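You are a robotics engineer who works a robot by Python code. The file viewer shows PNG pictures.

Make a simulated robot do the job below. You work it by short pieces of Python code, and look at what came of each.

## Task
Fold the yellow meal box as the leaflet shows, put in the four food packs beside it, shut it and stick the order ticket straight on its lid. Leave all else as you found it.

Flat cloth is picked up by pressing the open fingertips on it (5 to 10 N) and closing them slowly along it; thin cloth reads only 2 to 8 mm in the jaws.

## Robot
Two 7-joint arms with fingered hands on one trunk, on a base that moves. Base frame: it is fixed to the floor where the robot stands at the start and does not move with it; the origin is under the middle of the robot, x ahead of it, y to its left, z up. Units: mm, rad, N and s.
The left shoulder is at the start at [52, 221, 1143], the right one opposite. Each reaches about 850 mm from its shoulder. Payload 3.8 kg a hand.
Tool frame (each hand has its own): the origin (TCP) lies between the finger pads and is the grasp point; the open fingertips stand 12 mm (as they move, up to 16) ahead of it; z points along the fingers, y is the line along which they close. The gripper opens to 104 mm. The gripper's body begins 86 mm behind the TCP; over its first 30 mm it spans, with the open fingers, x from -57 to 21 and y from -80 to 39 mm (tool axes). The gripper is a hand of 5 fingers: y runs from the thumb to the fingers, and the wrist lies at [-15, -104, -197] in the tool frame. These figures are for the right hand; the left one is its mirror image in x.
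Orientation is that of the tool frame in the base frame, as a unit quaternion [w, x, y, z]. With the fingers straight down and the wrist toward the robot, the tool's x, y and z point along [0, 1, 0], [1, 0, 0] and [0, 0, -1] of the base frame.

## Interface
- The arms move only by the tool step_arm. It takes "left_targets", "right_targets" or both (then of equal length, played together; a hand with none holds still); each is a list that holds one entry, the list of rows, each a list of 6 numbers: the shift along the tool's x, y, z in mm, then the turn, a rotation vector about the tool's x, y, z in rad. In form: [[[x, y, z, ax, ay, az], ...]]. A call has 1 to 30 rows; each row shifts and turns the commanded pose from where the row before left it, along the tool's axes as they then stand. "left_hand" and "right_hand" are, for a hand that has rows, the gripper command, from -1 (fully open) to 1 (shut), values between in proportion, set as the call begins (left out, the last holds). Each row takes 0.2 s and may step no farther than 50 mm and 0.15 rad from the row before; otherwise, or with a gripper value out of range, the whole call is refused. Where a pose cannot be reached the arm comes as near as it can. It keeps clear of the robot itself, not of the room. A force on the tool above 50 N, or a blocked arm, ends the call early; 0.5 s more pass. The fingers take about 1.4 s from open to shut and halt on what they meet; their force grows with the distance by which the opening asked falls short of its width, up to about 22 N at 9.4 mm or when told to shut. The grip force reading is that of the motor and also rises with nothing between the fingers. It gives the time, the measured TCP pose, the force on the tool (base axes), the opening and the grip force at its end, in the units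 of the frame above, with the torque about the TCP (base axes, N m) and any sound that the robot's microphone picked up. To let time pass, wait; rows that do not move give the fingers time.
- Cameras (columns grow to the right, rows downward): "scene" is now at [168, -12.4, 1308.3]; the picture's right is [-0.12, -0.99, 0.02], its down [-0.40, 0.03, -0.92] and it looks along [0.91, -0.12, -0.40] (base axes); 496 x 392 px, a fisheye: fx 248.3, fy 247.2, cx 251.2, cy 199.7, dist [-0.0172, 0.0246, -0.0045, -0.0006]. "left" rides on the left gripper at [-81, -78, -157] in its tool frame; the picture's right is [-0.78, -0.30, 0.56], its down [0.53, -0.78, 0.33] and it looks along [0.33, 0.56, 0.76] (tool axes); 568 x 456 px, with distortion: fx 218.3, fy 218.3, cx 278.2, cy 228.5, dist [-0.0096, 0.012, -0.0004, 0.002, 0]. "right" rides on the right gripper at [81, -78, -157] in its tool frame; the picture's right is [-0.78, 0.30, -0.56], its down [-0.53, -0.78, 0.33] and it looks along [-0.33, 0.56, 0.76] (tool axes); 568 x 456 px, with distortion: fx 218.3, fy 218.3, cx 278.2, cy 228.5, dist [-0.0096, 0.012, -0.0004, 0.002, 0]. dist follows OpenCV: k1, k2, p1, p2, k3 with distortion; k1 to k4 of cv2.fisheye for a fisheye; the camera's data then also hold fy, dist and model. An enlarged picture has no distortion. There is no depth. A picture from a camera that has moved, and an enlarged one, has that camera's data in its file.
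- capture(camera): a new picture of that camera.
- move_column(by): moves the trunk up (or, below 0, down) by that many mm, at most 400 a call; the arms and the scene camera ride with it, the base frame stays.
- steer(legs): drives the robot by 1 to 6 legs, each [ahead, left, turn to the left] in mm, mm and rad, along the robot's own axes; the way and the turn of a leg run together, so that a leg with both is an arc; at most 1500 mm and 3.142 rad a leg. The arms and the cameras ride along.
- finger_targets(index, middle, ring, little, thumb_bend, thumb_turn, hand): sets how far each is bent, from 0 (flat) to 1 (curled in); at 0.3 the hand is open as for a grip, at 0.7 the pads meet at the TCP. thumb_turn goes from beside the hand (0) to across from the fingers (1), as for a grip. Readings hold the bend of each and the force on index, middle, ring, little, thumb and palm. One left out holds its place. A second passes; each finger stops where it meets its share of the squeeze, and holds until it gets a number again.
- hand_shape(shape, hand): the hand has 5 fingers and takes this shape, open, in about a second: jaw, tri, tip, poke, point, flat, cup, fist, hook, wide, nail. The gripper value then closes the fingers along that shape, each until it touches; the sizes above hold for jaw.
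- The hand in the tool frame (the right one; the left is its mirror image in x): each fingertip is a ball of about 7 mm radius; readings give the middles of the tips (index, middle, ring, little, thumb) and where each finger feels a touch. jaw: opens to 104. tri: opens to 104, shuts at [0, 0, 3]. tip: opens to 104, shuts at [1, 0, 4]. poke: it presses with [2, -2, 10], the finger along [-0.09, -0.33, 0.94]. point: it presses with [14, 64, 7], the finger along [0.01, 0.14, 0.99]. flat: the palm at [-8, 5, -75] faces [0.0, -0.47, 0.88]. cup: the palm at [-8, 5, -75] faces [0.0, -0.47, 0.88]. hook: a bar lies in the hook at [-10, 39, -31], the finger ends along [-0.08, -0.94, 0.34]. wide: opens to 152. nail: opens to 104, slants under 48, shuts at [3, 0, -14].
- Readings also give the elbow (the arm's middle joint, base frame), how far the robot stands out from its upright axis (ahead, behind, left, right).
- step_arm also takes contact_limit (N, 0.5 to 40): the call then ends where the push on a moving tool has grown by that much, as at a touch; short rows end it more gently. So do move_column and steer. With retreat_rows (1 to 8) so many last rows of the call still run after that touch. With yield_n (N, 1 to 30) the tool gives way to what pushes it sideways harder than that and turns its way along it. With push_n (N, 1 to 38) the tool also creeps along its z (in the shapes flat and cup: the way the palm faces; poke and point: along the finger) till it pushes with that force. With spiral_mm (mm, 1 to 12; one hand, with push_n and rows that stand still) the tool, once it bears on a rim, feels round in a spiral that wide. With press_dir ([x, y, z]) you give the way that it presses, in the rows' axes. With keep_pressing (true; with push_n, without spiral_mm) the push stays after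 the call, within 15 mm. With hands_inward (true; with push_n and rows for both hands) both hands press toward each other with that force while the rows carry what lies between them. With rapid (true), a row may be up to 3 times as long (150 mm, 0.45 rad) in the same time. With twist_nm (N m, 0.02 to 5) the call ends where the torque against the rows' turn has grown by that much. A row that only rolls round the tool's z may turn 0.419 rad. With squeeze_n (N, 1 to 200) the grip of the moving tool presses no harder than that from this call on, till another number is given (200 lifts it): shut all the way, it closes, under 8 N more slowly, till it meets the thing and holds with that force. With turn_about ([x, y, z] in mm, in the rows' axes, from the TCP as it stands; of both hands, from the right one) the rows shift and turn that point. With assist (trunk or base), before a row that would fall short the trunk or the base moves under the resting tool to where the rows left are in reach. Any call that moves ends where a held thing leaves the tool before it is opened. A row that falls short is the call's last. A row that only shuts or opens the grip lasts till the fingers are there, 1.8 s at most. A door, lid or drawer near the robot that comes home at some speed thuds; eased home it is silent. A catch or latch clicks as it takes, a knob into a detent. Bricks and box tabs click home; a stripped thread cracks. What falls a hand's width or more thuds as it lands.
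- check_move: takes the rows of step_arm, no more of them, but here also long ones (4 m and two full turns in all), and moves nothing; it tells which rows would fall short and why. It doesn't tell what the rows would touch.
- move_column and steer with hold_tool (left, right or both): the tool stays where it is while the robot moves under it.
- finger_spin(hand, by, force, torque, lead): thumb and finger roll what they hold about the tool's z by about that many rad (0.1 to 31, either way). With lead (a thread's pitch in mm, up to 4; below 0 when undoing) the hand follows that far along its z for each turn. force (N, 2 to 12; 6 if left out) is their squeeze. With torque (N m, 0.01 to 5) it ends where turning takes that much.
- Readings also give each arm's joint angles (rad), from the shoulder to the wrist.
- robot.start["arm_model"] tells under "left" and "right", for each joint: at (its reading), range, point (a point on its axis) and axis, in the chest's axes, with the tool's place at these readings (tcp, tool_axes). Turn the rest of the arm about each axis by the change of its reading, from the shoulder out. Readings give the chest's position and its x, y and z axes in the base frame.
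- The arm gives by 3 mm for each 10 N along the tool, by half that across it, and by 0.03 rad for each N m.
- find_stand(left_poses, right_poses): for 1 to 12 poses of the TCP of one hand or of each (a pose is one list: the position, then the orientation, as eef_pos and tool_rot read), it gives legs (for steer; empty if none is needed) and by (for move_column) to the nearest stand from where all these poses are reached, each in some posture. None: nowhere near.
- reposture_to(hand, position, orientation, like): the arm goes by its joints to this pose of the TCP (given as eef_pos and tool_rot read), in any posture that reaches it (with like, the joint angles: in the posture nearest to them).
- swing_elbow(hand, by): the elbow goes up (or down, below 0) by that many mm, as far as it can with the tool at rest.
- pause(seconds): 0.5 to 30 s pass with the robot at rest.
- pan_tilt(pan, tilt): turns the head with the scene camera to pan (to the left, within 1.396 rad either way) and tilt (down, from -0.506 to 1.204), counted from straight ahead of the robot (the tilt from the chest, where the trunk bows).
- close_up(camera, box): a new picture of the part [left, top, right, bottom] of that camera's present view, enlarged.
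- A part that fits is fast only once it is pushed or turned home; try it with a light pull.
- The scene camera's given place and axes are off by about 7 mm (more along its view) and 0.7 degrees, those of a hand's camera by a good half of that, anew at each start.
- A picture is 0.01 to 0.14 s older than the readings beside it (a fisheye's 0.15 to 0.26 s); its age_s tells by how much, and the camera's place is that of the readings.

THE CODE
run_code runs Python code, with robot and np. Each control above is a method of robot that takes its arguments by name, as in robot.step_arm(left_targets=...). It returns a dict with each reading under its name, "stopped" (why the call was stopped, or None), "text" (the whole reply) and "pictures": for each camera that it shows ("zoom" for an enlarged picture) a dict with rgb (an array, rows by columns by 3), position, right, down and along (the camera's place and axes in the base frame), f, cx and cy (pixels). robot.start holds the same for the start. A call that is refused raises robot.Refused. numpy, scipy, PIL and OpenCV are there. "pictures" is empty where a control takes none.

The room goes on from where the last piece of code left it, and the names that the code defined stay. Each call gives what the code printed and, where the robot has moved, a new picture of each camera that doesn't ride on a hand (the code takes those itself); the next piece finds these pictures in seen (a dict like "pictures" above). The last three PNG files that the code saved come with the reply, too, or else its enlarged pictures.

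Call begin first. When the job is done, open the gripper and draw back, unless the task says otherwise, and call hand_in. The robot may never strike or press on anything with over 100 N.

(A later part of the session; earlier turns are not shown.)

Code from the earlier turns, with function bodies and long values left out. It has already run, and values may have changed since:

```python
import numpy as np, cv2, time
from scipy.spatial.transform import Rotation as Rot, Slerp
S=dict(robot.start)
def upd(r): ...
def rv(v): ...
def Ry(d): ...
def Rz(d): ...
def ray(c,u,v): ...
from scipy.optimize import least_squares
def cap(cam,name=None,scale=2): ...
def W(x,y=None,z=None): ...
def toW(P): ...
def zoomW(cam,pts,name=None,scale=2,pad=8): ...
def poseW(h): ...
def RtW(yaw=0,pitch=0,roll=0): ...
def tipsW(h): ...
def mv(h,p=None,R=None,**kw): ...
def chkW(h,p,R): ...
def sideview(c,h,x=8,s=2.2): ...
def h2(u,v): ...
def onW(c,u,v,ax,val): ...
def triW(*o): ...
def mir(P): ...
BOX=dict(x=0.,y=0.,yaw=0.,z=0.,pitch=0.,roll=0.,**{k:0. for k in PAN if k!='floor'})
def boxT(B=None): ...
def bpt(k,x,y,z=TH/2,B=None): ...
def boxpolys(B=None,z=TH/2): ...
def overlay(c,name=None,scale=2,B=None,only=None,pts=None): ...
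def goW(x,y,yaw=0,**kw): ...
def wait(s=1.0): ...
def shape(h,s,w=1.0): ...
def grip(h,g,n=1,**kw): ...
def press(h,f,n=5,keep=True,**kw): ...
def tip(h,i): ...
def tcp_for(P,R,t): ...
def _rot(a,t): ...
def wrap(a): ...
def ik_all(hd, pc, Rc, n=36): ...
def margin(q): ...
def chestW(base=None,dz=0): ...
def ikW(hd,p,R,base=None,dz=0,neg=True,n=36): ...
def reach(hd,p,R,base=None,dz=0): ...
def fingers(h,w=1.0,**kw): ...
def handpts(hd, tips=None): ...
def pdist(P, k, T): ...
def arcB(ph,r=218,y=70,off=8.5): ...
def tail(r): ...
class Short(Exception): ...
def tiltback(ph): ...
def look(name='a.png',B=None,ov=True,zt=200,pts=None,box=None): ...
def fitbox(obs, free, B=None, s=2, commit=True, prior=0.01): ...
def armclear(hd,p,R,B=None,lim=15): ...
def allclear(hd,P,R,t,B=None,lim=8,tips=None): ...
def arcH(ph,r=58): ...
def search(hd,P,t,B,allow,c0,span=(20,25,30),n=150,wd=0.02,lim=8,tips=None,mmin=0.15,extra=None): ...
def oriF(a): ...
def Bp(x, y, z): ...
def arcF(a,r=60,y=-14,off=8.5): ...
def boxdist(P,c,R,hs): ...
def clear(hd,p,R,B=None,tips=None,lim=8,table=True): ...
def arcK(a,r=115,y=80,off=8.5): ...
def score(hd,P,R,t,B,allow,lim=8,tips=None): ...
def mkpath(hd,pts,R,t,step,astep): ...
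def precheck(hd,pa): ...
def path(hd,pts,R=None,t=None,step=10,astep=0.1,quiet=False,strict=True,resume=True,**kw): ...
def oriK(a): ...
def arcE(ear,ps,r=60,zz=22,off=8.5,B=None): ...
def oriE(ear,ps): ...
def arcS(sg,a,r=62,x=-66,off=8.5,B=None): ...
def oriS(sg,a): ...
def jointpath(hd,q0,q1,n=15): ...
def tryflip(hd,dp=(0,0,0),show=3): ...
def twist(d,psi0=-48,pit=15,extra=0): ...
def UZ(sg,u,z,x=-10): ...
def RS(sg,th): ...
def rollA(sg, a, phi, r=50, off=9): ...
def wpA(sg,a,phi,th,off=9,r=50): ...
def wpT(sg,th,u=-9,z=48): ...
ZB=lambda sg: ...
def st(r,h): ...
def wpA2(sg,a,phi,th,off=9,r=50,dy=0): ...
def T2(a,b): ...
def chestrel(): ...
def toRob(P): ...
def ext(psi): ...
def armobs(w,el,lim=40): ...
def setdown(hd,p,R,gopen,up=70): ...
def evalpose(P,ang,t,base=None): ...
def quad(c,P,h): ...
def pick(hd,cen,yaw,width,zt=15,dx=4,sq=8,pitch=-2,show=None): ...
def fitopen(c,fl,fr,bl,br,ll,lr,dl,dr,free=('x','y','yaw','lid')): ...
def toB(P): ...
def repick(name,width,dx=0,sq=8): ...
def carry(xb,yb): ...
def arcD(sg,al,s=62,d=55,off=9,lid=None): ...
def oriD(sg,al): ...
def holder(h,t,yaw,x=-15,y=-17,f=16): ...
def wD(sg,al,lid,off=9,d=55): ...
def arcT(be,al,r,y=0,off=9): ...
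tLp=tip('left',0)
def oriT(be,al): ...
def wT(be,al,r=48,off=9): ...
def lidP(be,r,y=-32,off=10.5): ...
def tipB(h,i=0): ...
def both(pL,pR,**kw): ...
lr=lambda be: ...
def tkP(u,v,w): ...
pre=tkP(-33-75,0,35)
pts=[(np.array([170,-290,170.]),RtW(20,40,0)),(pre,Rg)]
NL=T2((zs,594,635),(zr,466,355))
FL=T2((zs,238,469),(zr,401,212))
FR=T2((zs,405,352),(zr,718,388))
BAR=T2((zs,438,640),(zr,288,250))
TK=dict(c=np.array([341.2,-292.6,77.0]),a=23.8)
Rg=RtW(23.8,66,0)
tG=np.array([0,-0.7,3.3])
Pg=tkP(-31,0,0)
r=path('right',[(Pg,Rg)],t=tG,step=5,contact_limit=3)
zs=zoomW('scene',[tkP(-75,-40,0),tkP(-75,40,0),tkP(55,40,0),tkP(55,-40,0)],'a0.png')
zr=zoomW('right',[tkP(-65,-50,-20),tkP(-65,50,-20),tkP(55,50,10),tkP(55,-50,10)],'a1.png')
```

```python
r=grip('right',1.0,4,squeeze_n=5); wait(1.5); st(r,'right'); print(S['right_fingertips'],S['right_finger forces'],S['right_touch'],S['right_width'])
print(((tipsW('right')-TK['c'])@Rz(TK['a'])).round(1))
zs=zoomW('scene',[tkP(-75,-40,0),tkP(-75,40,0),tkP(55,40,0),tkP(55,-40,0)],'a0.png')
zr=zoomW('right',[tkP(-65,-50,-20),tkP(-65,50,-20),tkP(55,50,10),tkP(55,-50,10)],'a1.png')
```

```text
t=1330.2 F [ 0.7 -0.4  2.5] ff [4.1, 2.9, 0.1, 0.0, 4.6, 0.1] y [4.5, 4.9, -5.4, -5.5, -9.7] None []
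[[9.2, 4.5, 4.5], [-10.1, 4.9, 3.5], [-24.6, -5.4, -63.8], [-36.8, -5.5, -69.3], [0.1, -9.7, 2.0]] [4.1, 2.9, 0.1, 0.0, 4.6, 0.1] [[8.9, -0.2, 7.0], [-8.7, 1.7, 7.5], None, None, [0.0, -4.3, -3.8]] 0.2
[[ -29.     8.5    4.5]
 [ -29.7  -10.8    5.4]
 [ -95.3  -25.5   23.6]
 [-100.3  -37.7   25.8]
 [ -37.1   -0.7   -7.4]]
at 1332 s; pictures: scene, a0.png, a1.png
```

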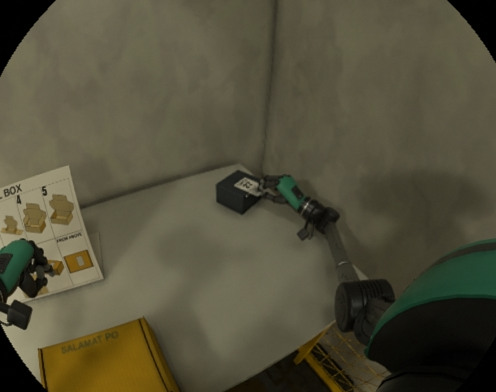

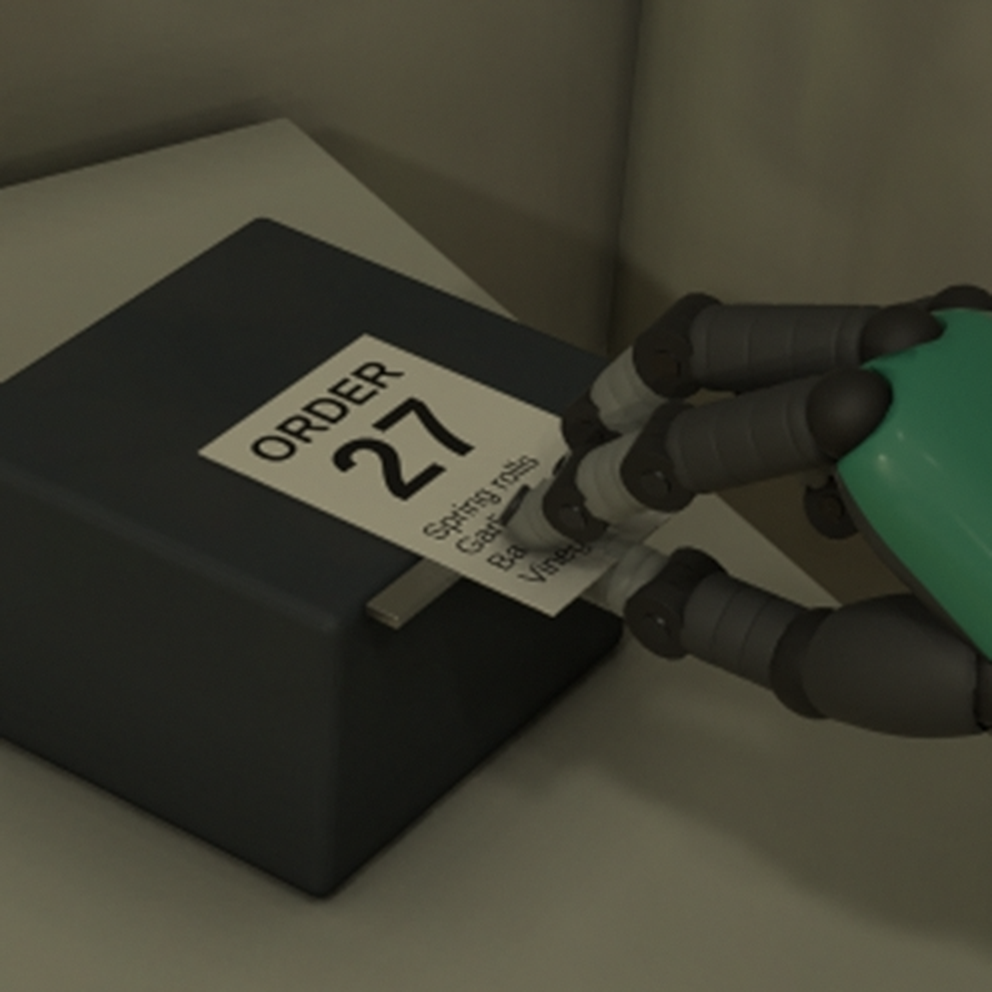

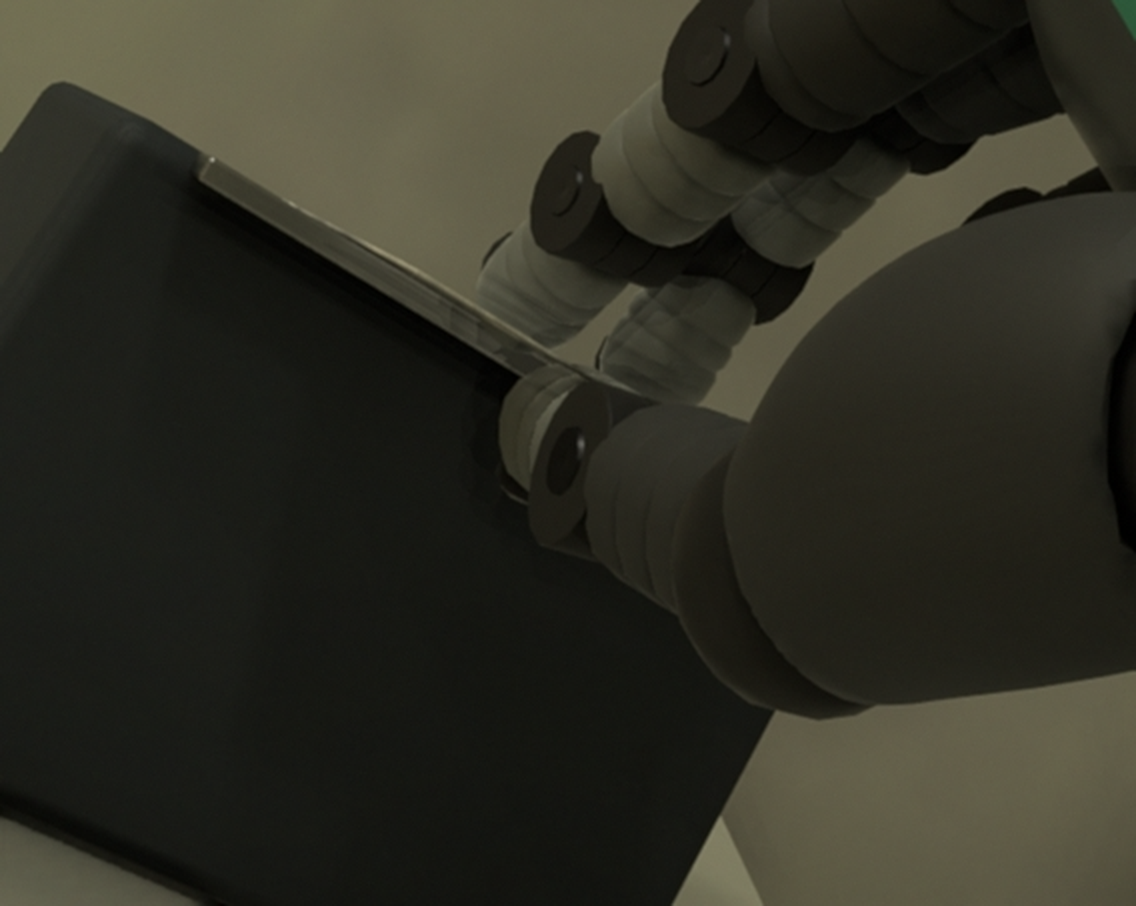

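```python
for dz in (4,8,14):
    r=path('right',[(Pg+[0,0,dz],Rg)],t=tG,step=2,quiet=True,contact_limit=8); st(r,'right'); print(S['right_touch'],r.get('heard'))
    if r['stopped']: break
zs=zoomW('scene',[tkP(-75,-40,0),tkP(-75,40,0),tkP(55,40,0),tkP(55,-40,0)],'a0.png')
zr=zoomW('right',[tkP(-65,-50,-20),tkP(-65,50,-20),tkP(55,50,10),tkP(55,-50,10)],'a1.png')
```

```text
t=1332.6 F [-0.1 -0.6  0.1] ff [2.9, 2.5, 0.0, 0.1, 4.7, 0.0] y [4.6, 3.7, -5.4, -5.5, -9.3] None []
[[7.6, -1.1, 6.0], [-9.2, -0.5, 5.9], None, None, [-0.7, -5.1, -4.9]] None
t=1333.7 F [-0.1  0.7 -0.2] ff [2.7, 2.4, 0.0, 0.1, 4.6, 0.0] y [4.6, 3.7, -5.4, -5.5, -8.7] None []
[[8.0, -1.1, 5.9], [-9.1, -1.4, 6.1], None, None, [0.4, -4.1, -0.4]] None
t=1335.2 F [ 0.  -0.8 -0.4] ff [2.4, 1.9, 0.0, 0.0, 4.2, 0.1] y [4.6, 3.7, -5.4, -5.5, -8.7] None []
[[7.5, -1.4, 5.1], [-10.2, -0.8, 5.0], None, None, [-0.3, -2.8, 1.5]] None
at 1335 s; pictures: scene, a0.png, a1.png
```

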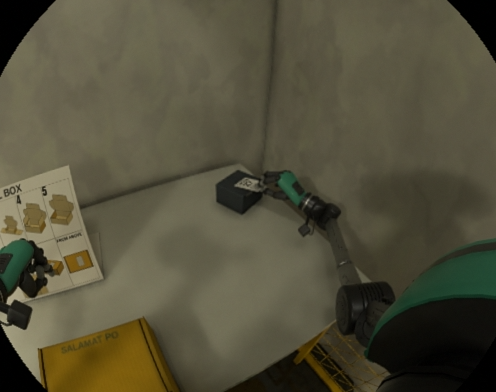

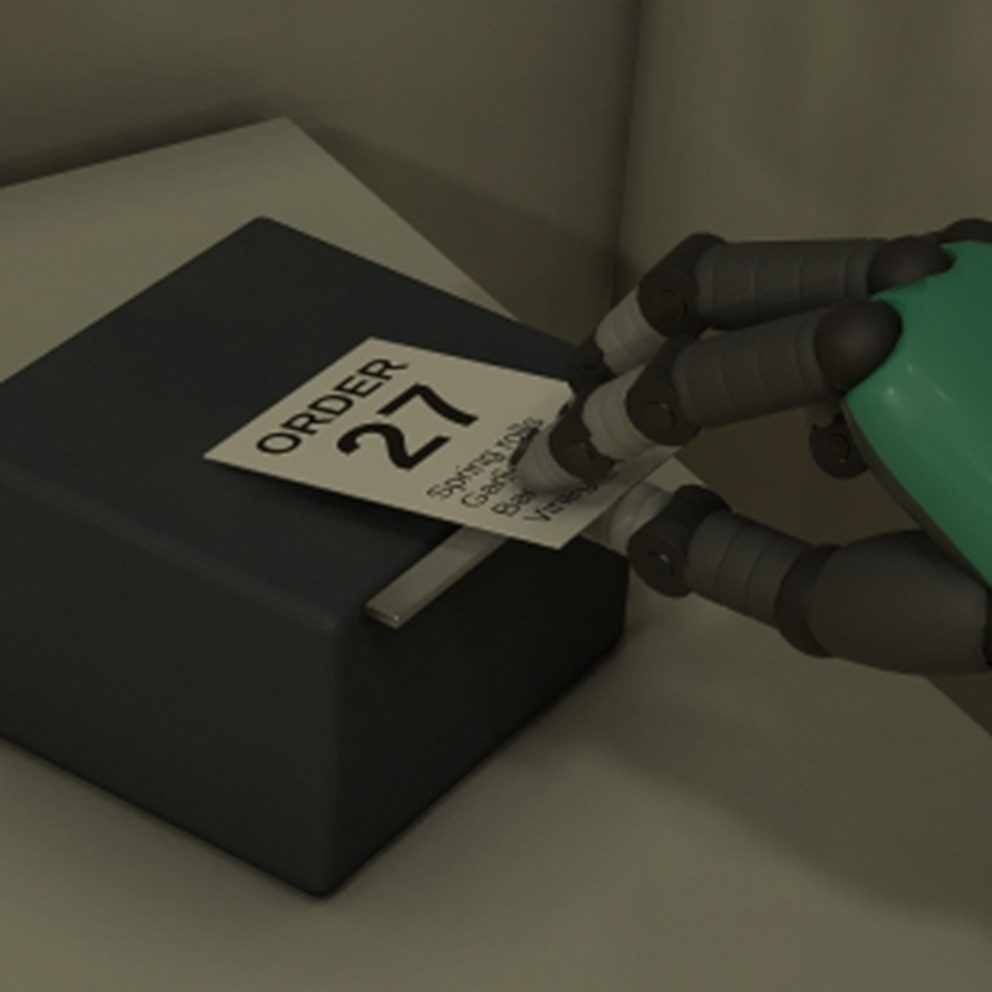

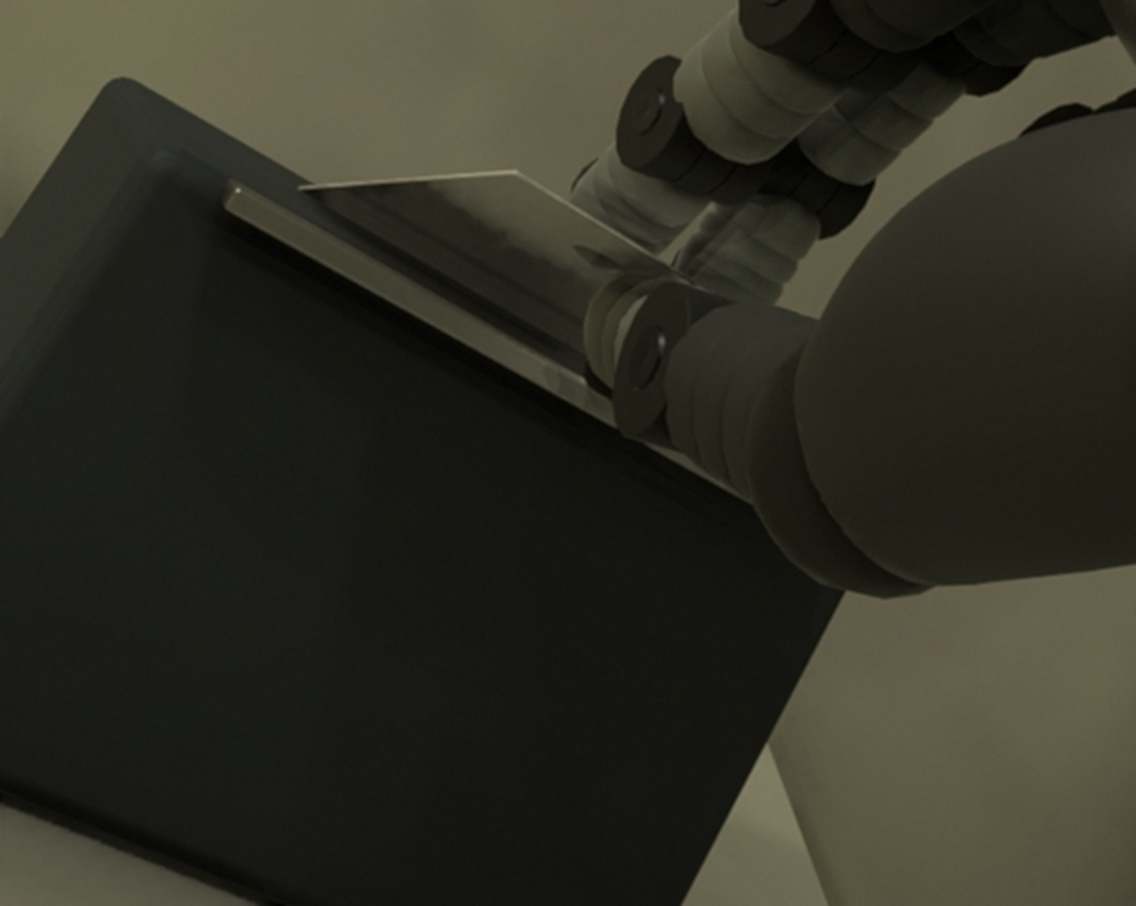

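```python
r=path('right',[(Pg+[0,0,30],Rg),(Pg+[0,0,50],Rg),(Pg+[-5,-2,75],Rg)],t=tG,step=4,quiet=True); st(r,'right'); print(S['right_touch'],S['right_fingertips'])
zs=zoomW('scene',[tkP(-75,-40,90),tkP(-75,40,0),tkP(55,40,0),tkP(55,-40,70)],'a0.png')
zr=zoomW('right',[tkP(-65,-50,70),tkP(-65,50,90),tkP(55,50,10),tkP(55,-50,10)],'a1.png')
```

```text
t=1339.0 F [ 0.3 -0.4 -0.1] ff [2.3, 2.0, 0.1, 0.0, 4.5, 0.0] y [2.8, 5.3, -5.4, -5.5, -6.7] None []
[[8.1, -2.3, 3.6], [-8.9, 0.2, 3.9], None, None, [-0.1, -1.9, 3.3]] [[8.8, 2.8, 3.1], [-9.5, 5.3, 3.6], [-24.6, -5.4, -63.8], [-36.8, -5.5, -69.3], [-1.0, -6.7, 2.4]]
at 1339 s; pictures: scene, a0.png, a1.png
```

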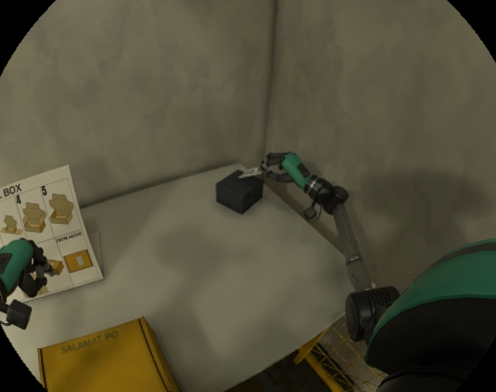

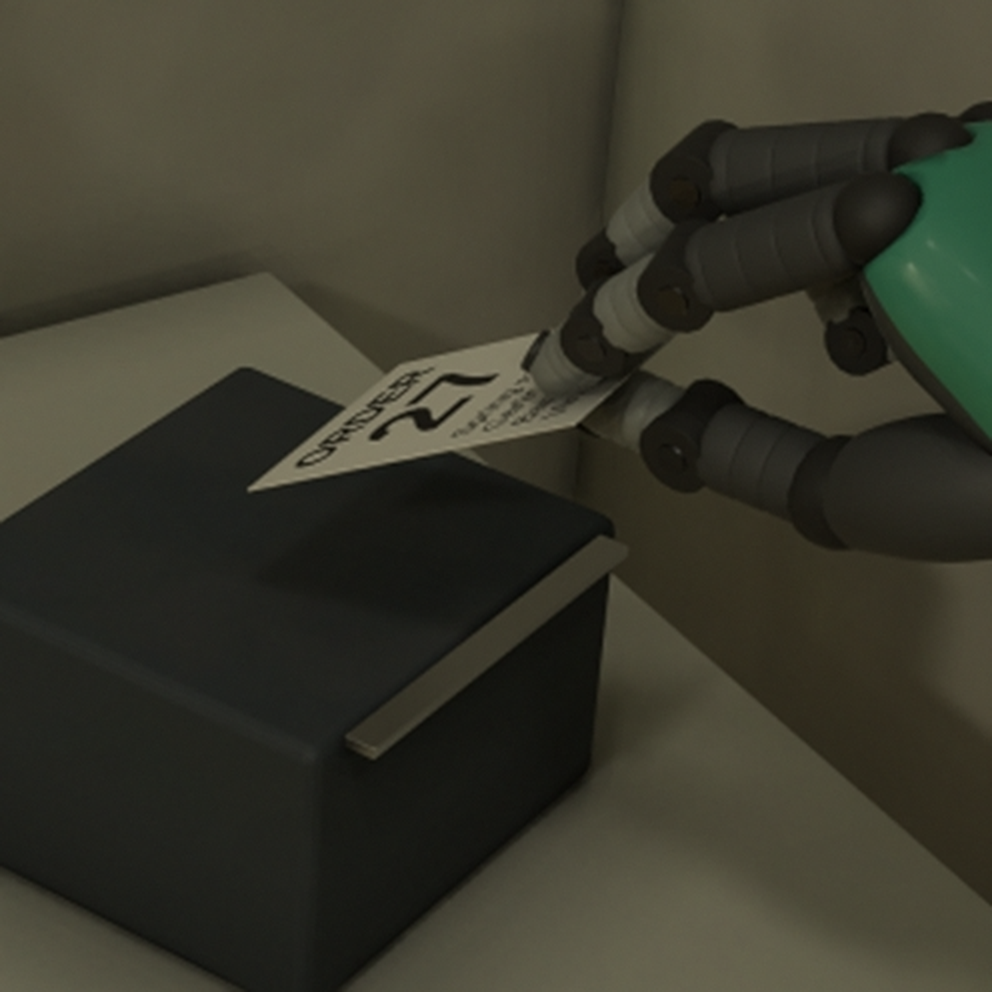

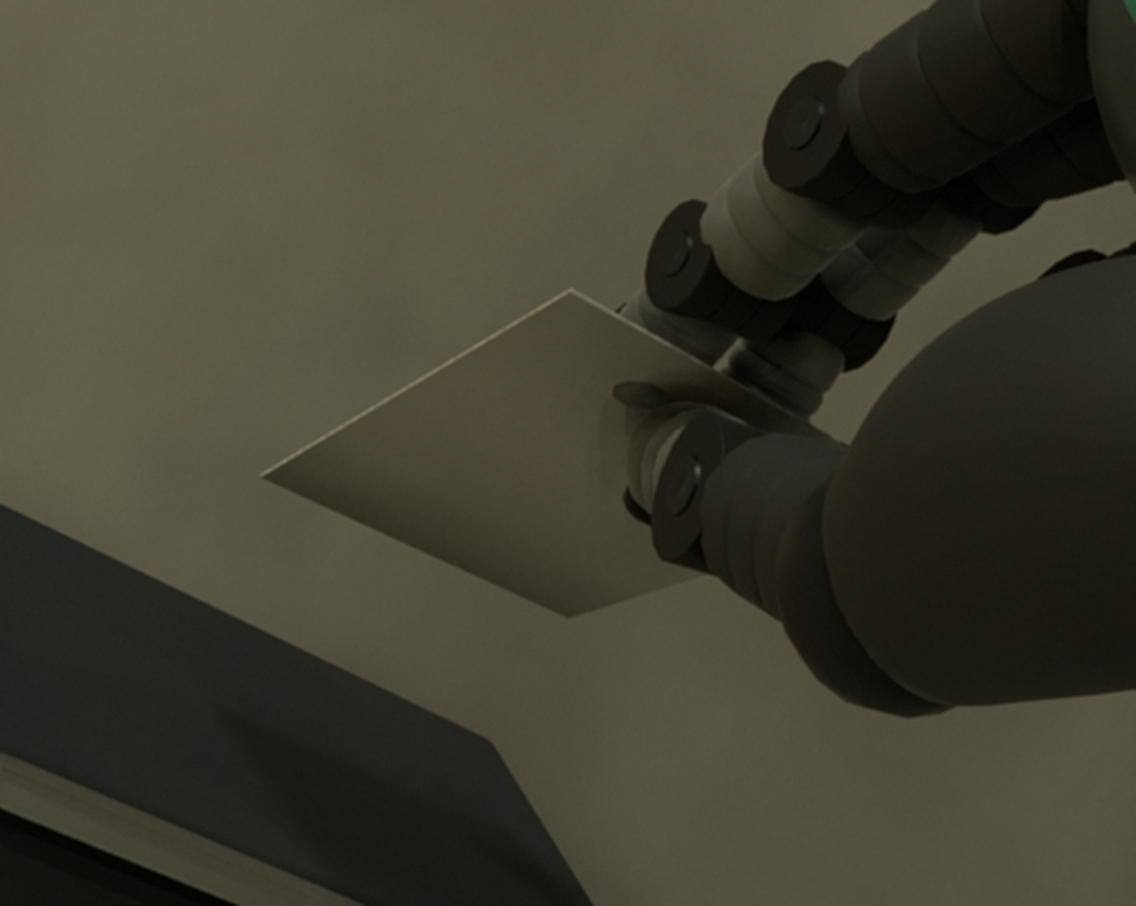

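```python
CO={'NL':(-45,30),'FL':(45,30),'FR':(45,-30),'NR':(-45,-30)}
def fitTk(obs,c0,R0):
    def f(x):
        R=rv(x[3:])@R0; out=[]
        for c,k,u,v in obs:
            P=W(x[:3]+R@np.r_[CO[k],0]); oo,d=ray(c,*h2(u,v)); w=P-oo; out+=list(w-d*(w@d))
        return np.array(out)
    so=least_squares(f,np.r_[c0,0,0,0]); R=rv(so.x[3:])@R0
    print('centre',so.x[:3].round(1),'ypr',Rot.from_matrix(R).as_euler('ZYX',degrees=True).round(1),'res',np.linalg.norm(so.fun.reshape(-1,3),axis=1).round(1))
    return so.x[:3],R
c_,R_=fitTk([(zs,'NL',577,426),(zs,'FL',247,491),(zs,'FR',407,361),(zr,'NL',571,290),(zr,'FL',261,476),(zr,'FR',568,617)],tkP(-8,0,55),Rz(24)@Ry(30))
p,R=poseW('right'); tkc=R.T@(c_-p); tkR=R.T@R_; print(tkc.round(1),tkR.round(3))
print('tips in ticket frame',((tipsW('right')-c_)@R_).round(1))
r=path('right',[(Pg+[-60,0,90],Rg),(np.array([170,-210,190.]),RtW(15,66,0))],t=tG,step=15,quiet=True); st(r,'right'); print(S['right_touch'])
print('elbow',toW(np.array(S['right_elbow'])),S['right_joint angles'])
p,R=poseW('right'); cw=p+R@tkc; Rw=R@tkR
zs=zoomW('scene',[cw+Rw@[a*1.3,b*1.3,0] for a,b in CO.values()],'a0.png')
zr=zoomW('right',[cw+Rw@[a*1.3,b*1.3,0] for a,b in CO.values()],'a1.png')
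```

```text
centre [ 330.1 -295.6  137.2] ypr [24.9 30.6 -3.1] res [0.8 1.3 0.4 0.9 1.1 0.4]
[ 0.7 -5.4 32.4] [[ 0.017  0.998  0.067]
 [-0.111 -0.064  0.992]
 [ 0.994 -0.024  0.11 ]]
tips in ticket frame [[ -29.9    8.2    5.4]
 [ -30.   -10.2    6.8]
 [ -96.   -22.9  -12.3]
 [-101.7  -35.   -13.8]
 [ -29.7   -0.9   -4.7]]
t=1342.1 F [ 0.4 -0.5 -1. ] ff [2.0, 2.2, 0.1, 0.0, 4.2, 0.0] y [3.8, 4.6, -5.4, -5.5, -7.4] None []
[[7.4, -2.1, 2.2], [-8.0, -0.4, 2.3], None, None, [-0.2, -2.2, 2.6]]
elbow [-351.13  -189.599  101.7  ] [-0.183, 0.232, 0.454, 2.103, 1.843, -0.517, -1.342]
at 1342 s; pictures: scene, a0.png, a1.png
```

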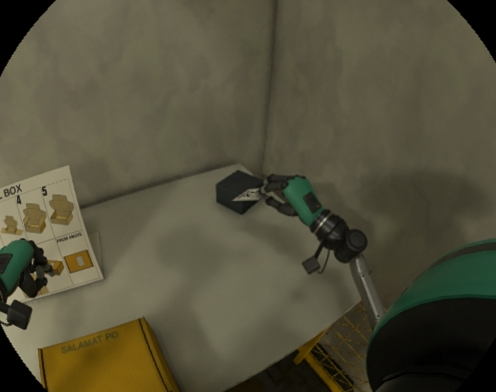

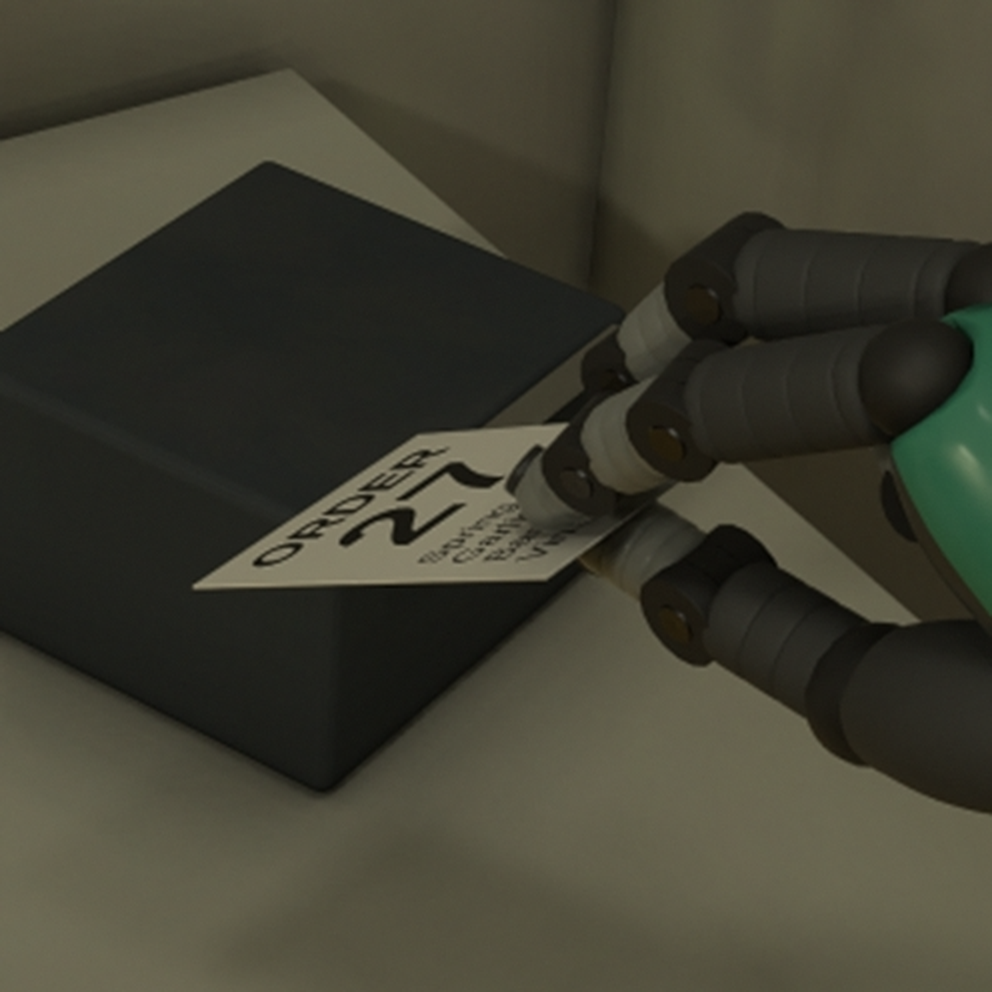

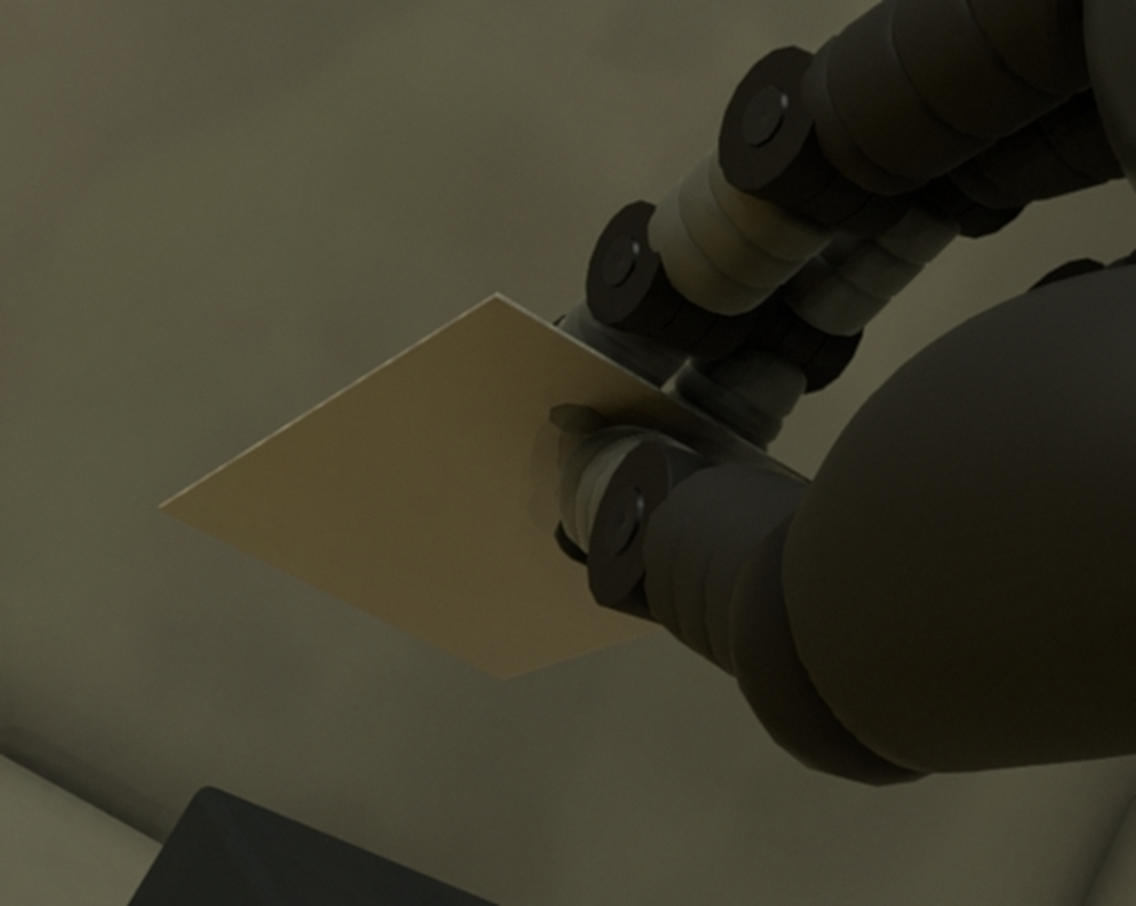

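```python
def tkpose(xfar,y,zfar,tilt,yaw=None):
    # hand pose that puts the ticket's far edge middle at box (xfar,y,zfar), sloping by tilt
    Rt=Rz(BOX['yaw'] if yaw is None else yaw)@Ry(tilt); c=Bp(xfar,y,zfar)-Rt@[45,0,0]
    R=Rt@tkR.T; return c-R@tkc,R
RL=RtW(-80,19,0)
for base in [(-550,330,0),(-550,380,0),(-530,330,0),(-570,400,-10),(-540,300,10)]:
    for tilt in (32,45):
        p,R=tkpose(45.5,-20,82,tilt); print(base,tilt,'R',reach('right',p,R,base))
    print('   L',reach('left',Bp(33,-20,95)-RL@tLp,RL,base))
for tilt in (25,30,35,40):
    p,R=tkpose(45.5,-20,82,tilt); print(tilt,toB(p).round(1),clear('right',p,R,lim=25))
```

```text
(-550, 330, 0) 32 R D=368 wrist=[-267.  218.  116.] m=0.44 q=[ 0.93  0.82 -1.62  2.07 -1.01 -1.48  1.9 ] el=[-349.  -84.  218.]
(-550, 330, 0) 45 R D=337 wrist=[-252.  218.  180.] m=0.32 q=[ 1.54  0.77 -2.07  2.19 -0.45 -1.59  2.02] el=[-283.  -77.  323.]
   L D=540 wrist=[ -3. 389. 250.] m=0.75 q=[ 1.38  0.35 -1.44  1.23  1.97 -0.7  -0.88] el=[-234.  622.  287.]
(-550, 380, 0) 32 R D=356 wrist=[-267.  218.  116.] m=0.40 q=[ 1.19  0.95 -1.91  2.12 -0.95 -1.53  2.07] el=[-343.  -63.  271.]
(-550, 380, 0) 45 R D=324 wrist=[-252.  218.  180.] m=0.27 q=[-0.18 -0.05 -0.18  2.24 -0.51 -0.43  0.41] el=[-566.  178.   88.]
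   L D=557 wrist=[ -3. 389. 250.] m=0.60 q=[ 1.46  0.2  -1.56  1.11  2.07 -0.62 -0.88] el=[-221.  630.  303.]
(-530, 330, 0) 32 R D=355 wrist=[-267.  218.  116.] m=0.39 q=[ 0.9   0.84 -1.64  2.12 -1.05 -1.52  1.88] el=[-336.  -88.  216.]
(-530, 330, 0) 45 R D=322 wrist=[-252.  218.  180.] m=0.26 q=[-0.23 -0.08 -0.34  2.25 -0.84 -0.47  0.63] el=[-561.  142.   93.]
   L D=522 wrist=[ -3. 389. 250.] m=0.80 q=[ 1.36  0.4  -1.45  1.34  1.9  -0.67 -0.79] el=[-218.  636.  284.]
(-570, 400, -10) 32 R D=396 wrist=[-267.  218.  116.] m=0.56 q=[ 1.2   0.79 -1.83  1.96 -0.94 -1.33  2.09] el=[-407.  -44.  258.]
(-570, 400, -10) 45 R D=370 wrist=[-252.  218.  180.] m=0.45 q=[ 1.57  0.77 -2.05  2.06 -0.49 -1.29  2.06] el=[-377.  -47.  330.]
   L D=545 wrist=[ -3. 389. 250.] m=0.79 q=[ 1.4   0.39 -1.46  1.2   1.92 -0.62 -0.76] el=[-207.  644.  293.]
(-540, 300, 10) 32 R D=345 wrist=[-267.  218.  116.] m=0.35 q=[ 0.63  0.89 -1.38  2.16 -1.12 -1.55  1.8 ] el=[-319.  -98.  195.]
(-540, 300, 10) 45 R D=310 wrist=[-252.  218.  180.] m=0.22 q=[-0.27 -0.06 -0.29  2.29 -1.05 -0.56  0.84] el=[-548.   99.   96.]
   L D=561 wrist=[ -3. 389. 250.] m=0.57 q=[ 1.45  0.16 -1.55  1.09  2.17 -0.74 -1.05] el=[-257.  592.  300.]
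25 [-24.3 -20.3 116.5] {'front/thp': 8, 'front/thd': 9, 'lid/thp': 7, 'lid/thd': 8, 'tuck/thp': 7, 'tuck/thd': 8}
30 [-21.  -20.3 122.4] {'front/thp': 18, 'front/thd': 19, 'lid/thp': 17, 'lid/thd': 18, 'tuck/thp': 17, 'tuck/thd': 18}
35 [-17.2 -20.3 128.1] {}
40 [-13.  -20.3 133.3] {}
at 1342 s; pictures: none, as the robot has not moved
```

```python
upd(robot.pan_tilt(pan=1.3,tilt=0.7)); wait(0.5); cap('scene','a0.png')
print(toW(np.array(S['left_elbow'])),S['stands out'])
```

```text
[-217.088  595.655  261.3  ] [521.0, 384.0, 559.0, 446.0]
at 1345 s; pictures: scene, a0.png
```

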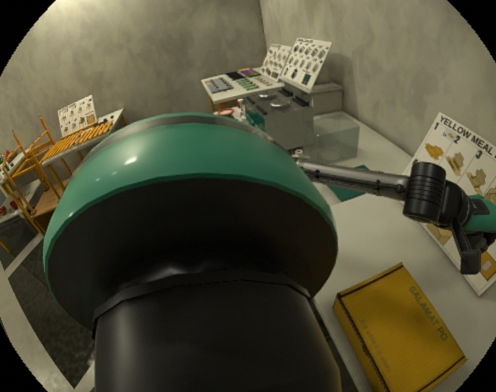

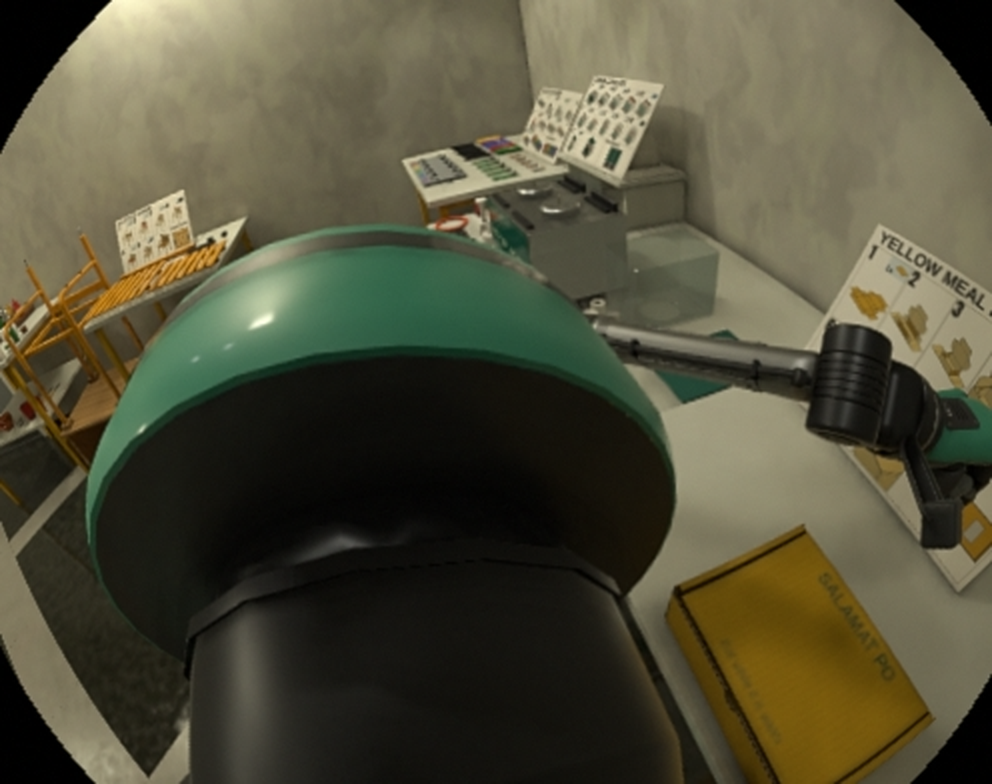

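```python
upd(robot.pan_tilt(pan=-0.25,tilt=0.7))
goW(-560,365,0); st(upd(robot.pause(seconds=0.5)),'right'); print(S['right_touch'])
print(poseW('right')[0],poseW('left')[0])
zb=look('a0.png',ov=False,box=[[-115,105,60],[-115,380,60],[70,105,90],[70,380,90]])
overlay(zb,'a1.png')
```

```text
base [-562.9  366.3] 0.1 None ['right_touch: [[8.1, -0.4, 3.2], [-8.5, -0.7, 2.7], -, -, [-1.0, -1.9, 2.3]]']
t=1350.7 F [-0.5  0.2  0.1] ff [1.9, 2.3, 0.0, 0.0, 4.1, 0.0] y [3.8, 4.6, -5.4, -5.5, -7.4] None []
[[8.9, -0.9, 2.8], [-7.2, -1.6, 2.8], None, None, [0.3, -2.4, 2.5]]
[-59.463  42.268 190.   ] [-80.815 521.021 180.5  ]
at 1351 s; pictures: scene, a0.png, a1.png
```

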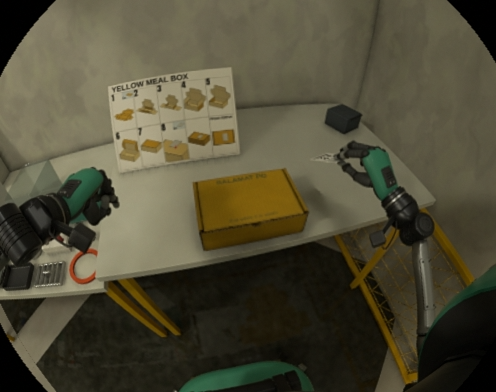

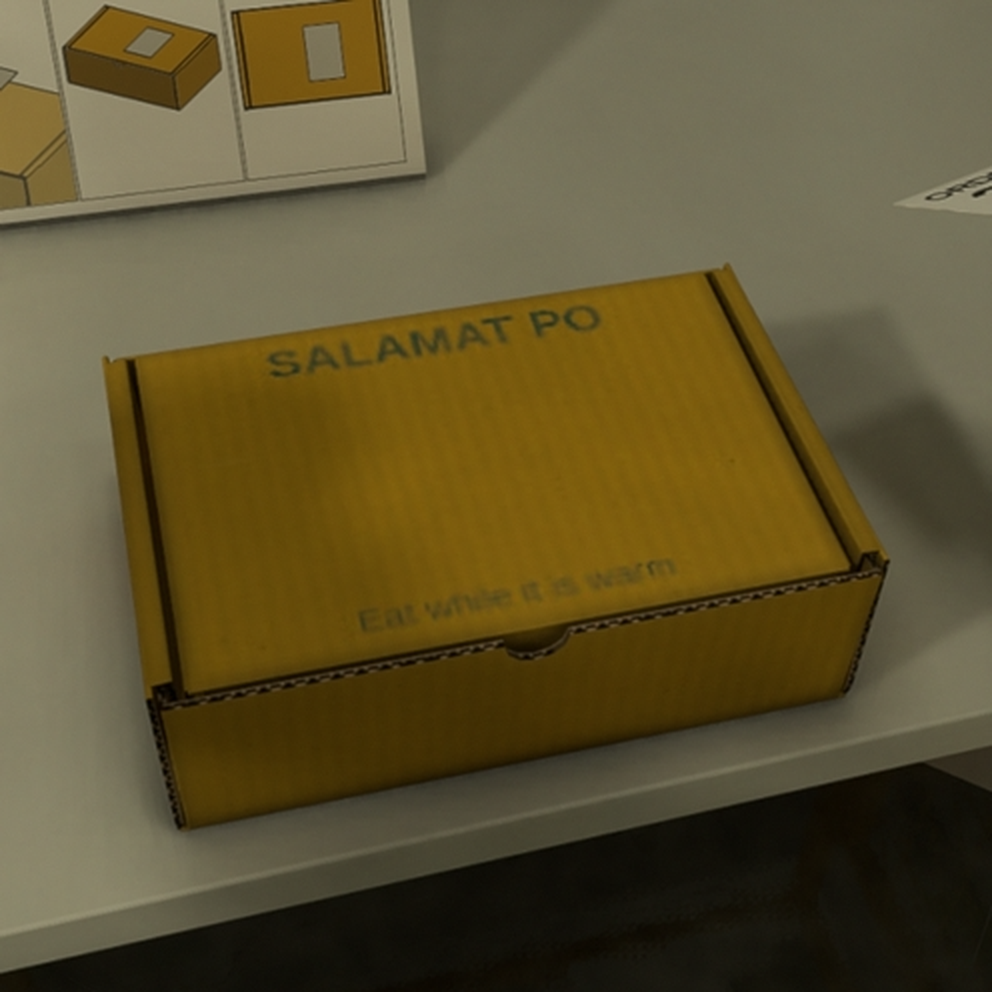

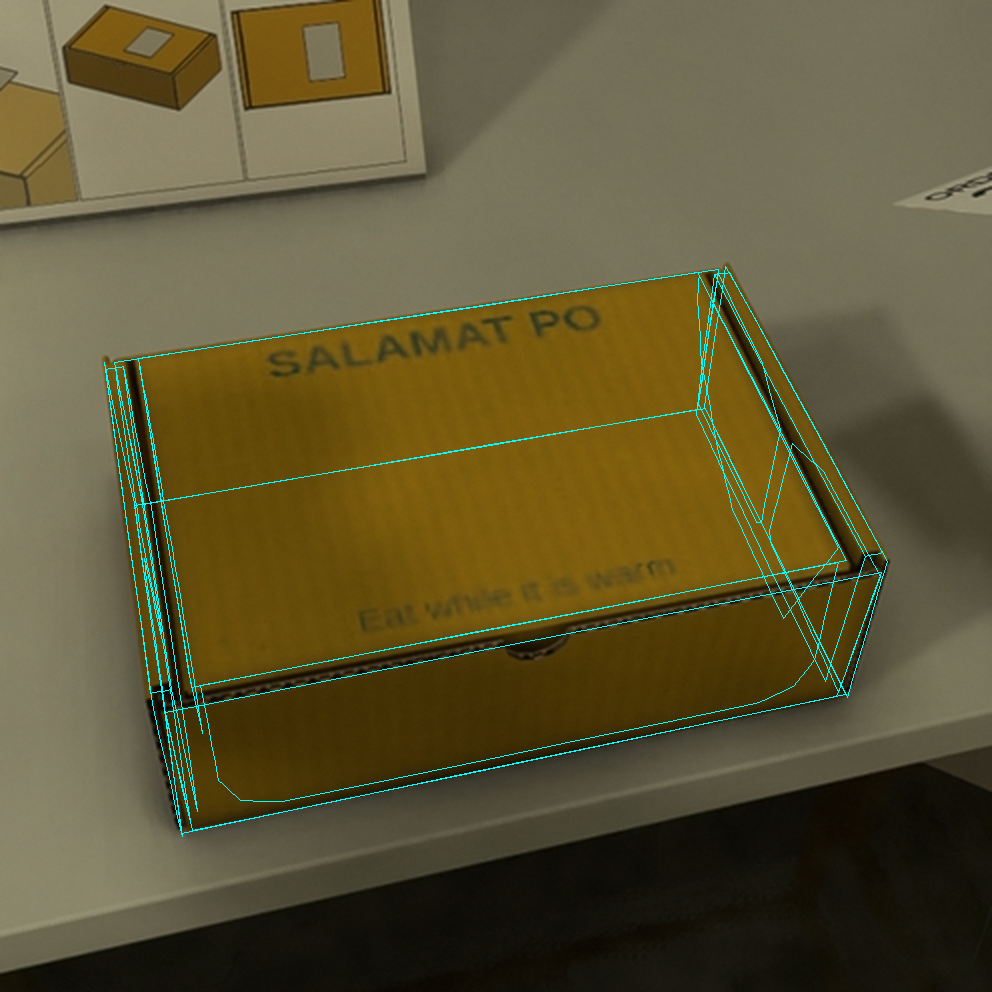

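```python
Q=np.array([onW(zb,*h2(u,v),2,h) for u,v,h in [(135,359,81),(705,272,81),(851,566,79.5),(187,694,79.5)]]); print(Q.round(1))
e=(Q[0]-Q[3]+Q[1]-Q[2])/2; f=(Q[0]-Q[1]+Q[3]-Q[2])/2; print(Q.mean(0).round(1),np.linalg.norm(e),np.degrees(np.arctan2(e[1],e[0])),np.linalg.norm(f),np.degrees(np.arctan2(f[1],f[0]))-90)
print([toB(q).round(1) for q in Q])
p,R=tkpose(45.5,-20,107,33)
pts=[(p+[0,-70,25],R),(p,R)]
print(precheck('right',mkpath('right',pts,None,np.zeros(3),15,0.1)))
ptsL=[(np.array([-10,420,190.]),RtW(-50,19,0)),(Bp(35,45,150),RL)]
print(precheck('left',mkpath('left',ptsL,None,np.array(tLp),20,0.1)))
```

```text
[[  52.5  356.5   81. ]
 [  53.9  130.7   81. ]
 [-102.1  132.    79.5]
 [-103.9  355.4   79.5]]
[-24.9 243.7  80.2] 156.24097115586994 -0.06539794740674941 224.61081865532856 0.4192507542483952
[array([ 78. , 112.3,  81. ]), array([  77.4, -113.5,   81. ]), array([ -78.6, -110.8,   79.5]), array([-78.5, 112.6,  79.5])]
every row is in reach
every row is in reach
at 1351 s; pictures: scene
```

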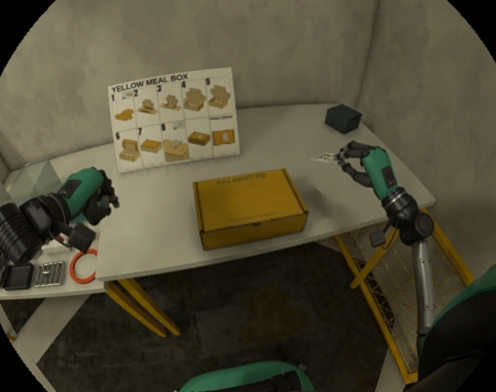

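```python
BOX.update(x=-24.8,y=243.7,yaw=0.3)
p,R=tkpose(45,-20,107,33)
r=path('right',[(p+[0,-70,25],R),(p,R)],step=15); print(S['right_touch'],toW(np.array(S['right_elbow'])))
r=path('left',[(np.array([-10,420,190.]),RtW(-50,19,0)),(Bp(35,45,150),RL)],t=tLp,step=20); print(toW(np.array(S['left_elbow'])))
def tknow():
    p,R=poseW('right'); return p+R@tkc,R@tkR
def shots(m=1.5):
    cw,Rw=tknow(); P=[cw+Rw@[a*m,b*m,0] for a,b in CO.values()]
    return zoomW('scene',P,'a0.png'),zoomW('left',P,'a1.png'),zoomW('right',P,'a2.png')
zs,zl,zr=shots()
```

```text
t=1354.0 stopped=None ['right_touch: [[7.9, -0.7, 2.6], [-8.3, -1.7, 3.2], -, -, [0.9, -1.9, 3.0]]']
 right pW=[-44.4 222.3 152.5] z=[ 0.89 -0.02 -0.45] y=[ 0.45 -0.06  0.89] F=[-0.3 -0.   0.1] w=0.2 ff=[2.1, 2.2, 0.0, 0.0, 4.1, 0.0]
  pt [-44.4 222.3 152.5] q [-0.047, 0.421, -0.463, 2.159, 1.847, 0.661, -1.651]
[[7.9, -0.7, 2.6], [-8.3, -1.7, 3.2], None, None, [0.9, -1.9, 3.0]] [-540.071   36.01   104.5  ]
t=1357.5 stopped=None ['right_touch: [[7.8, -1.4, 2.7], [-8.2, -1.4, 2.8], -, -, [-0.3, -1.8, 3.7]]']
 left pW=[ 10.5 288.  152.5] z=[ 0.06 -0.32 -0.95] y=[ 0.17 -0.93  0.33] F=[-0.2  0.8  0.1] w=0.0 ff=[0.1, 0.0, 0.0, 0.0, 0.0, 0.0]
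  pt [  9.  285.8 150.4] q [1.148, 0.276, -0.887, 1.264, 1.531, -1.075, -0.775]
[-260.888  643.359  237.3  ]
at 1358 s; pictures: scene, a0.png, a1.png, a2.png
```

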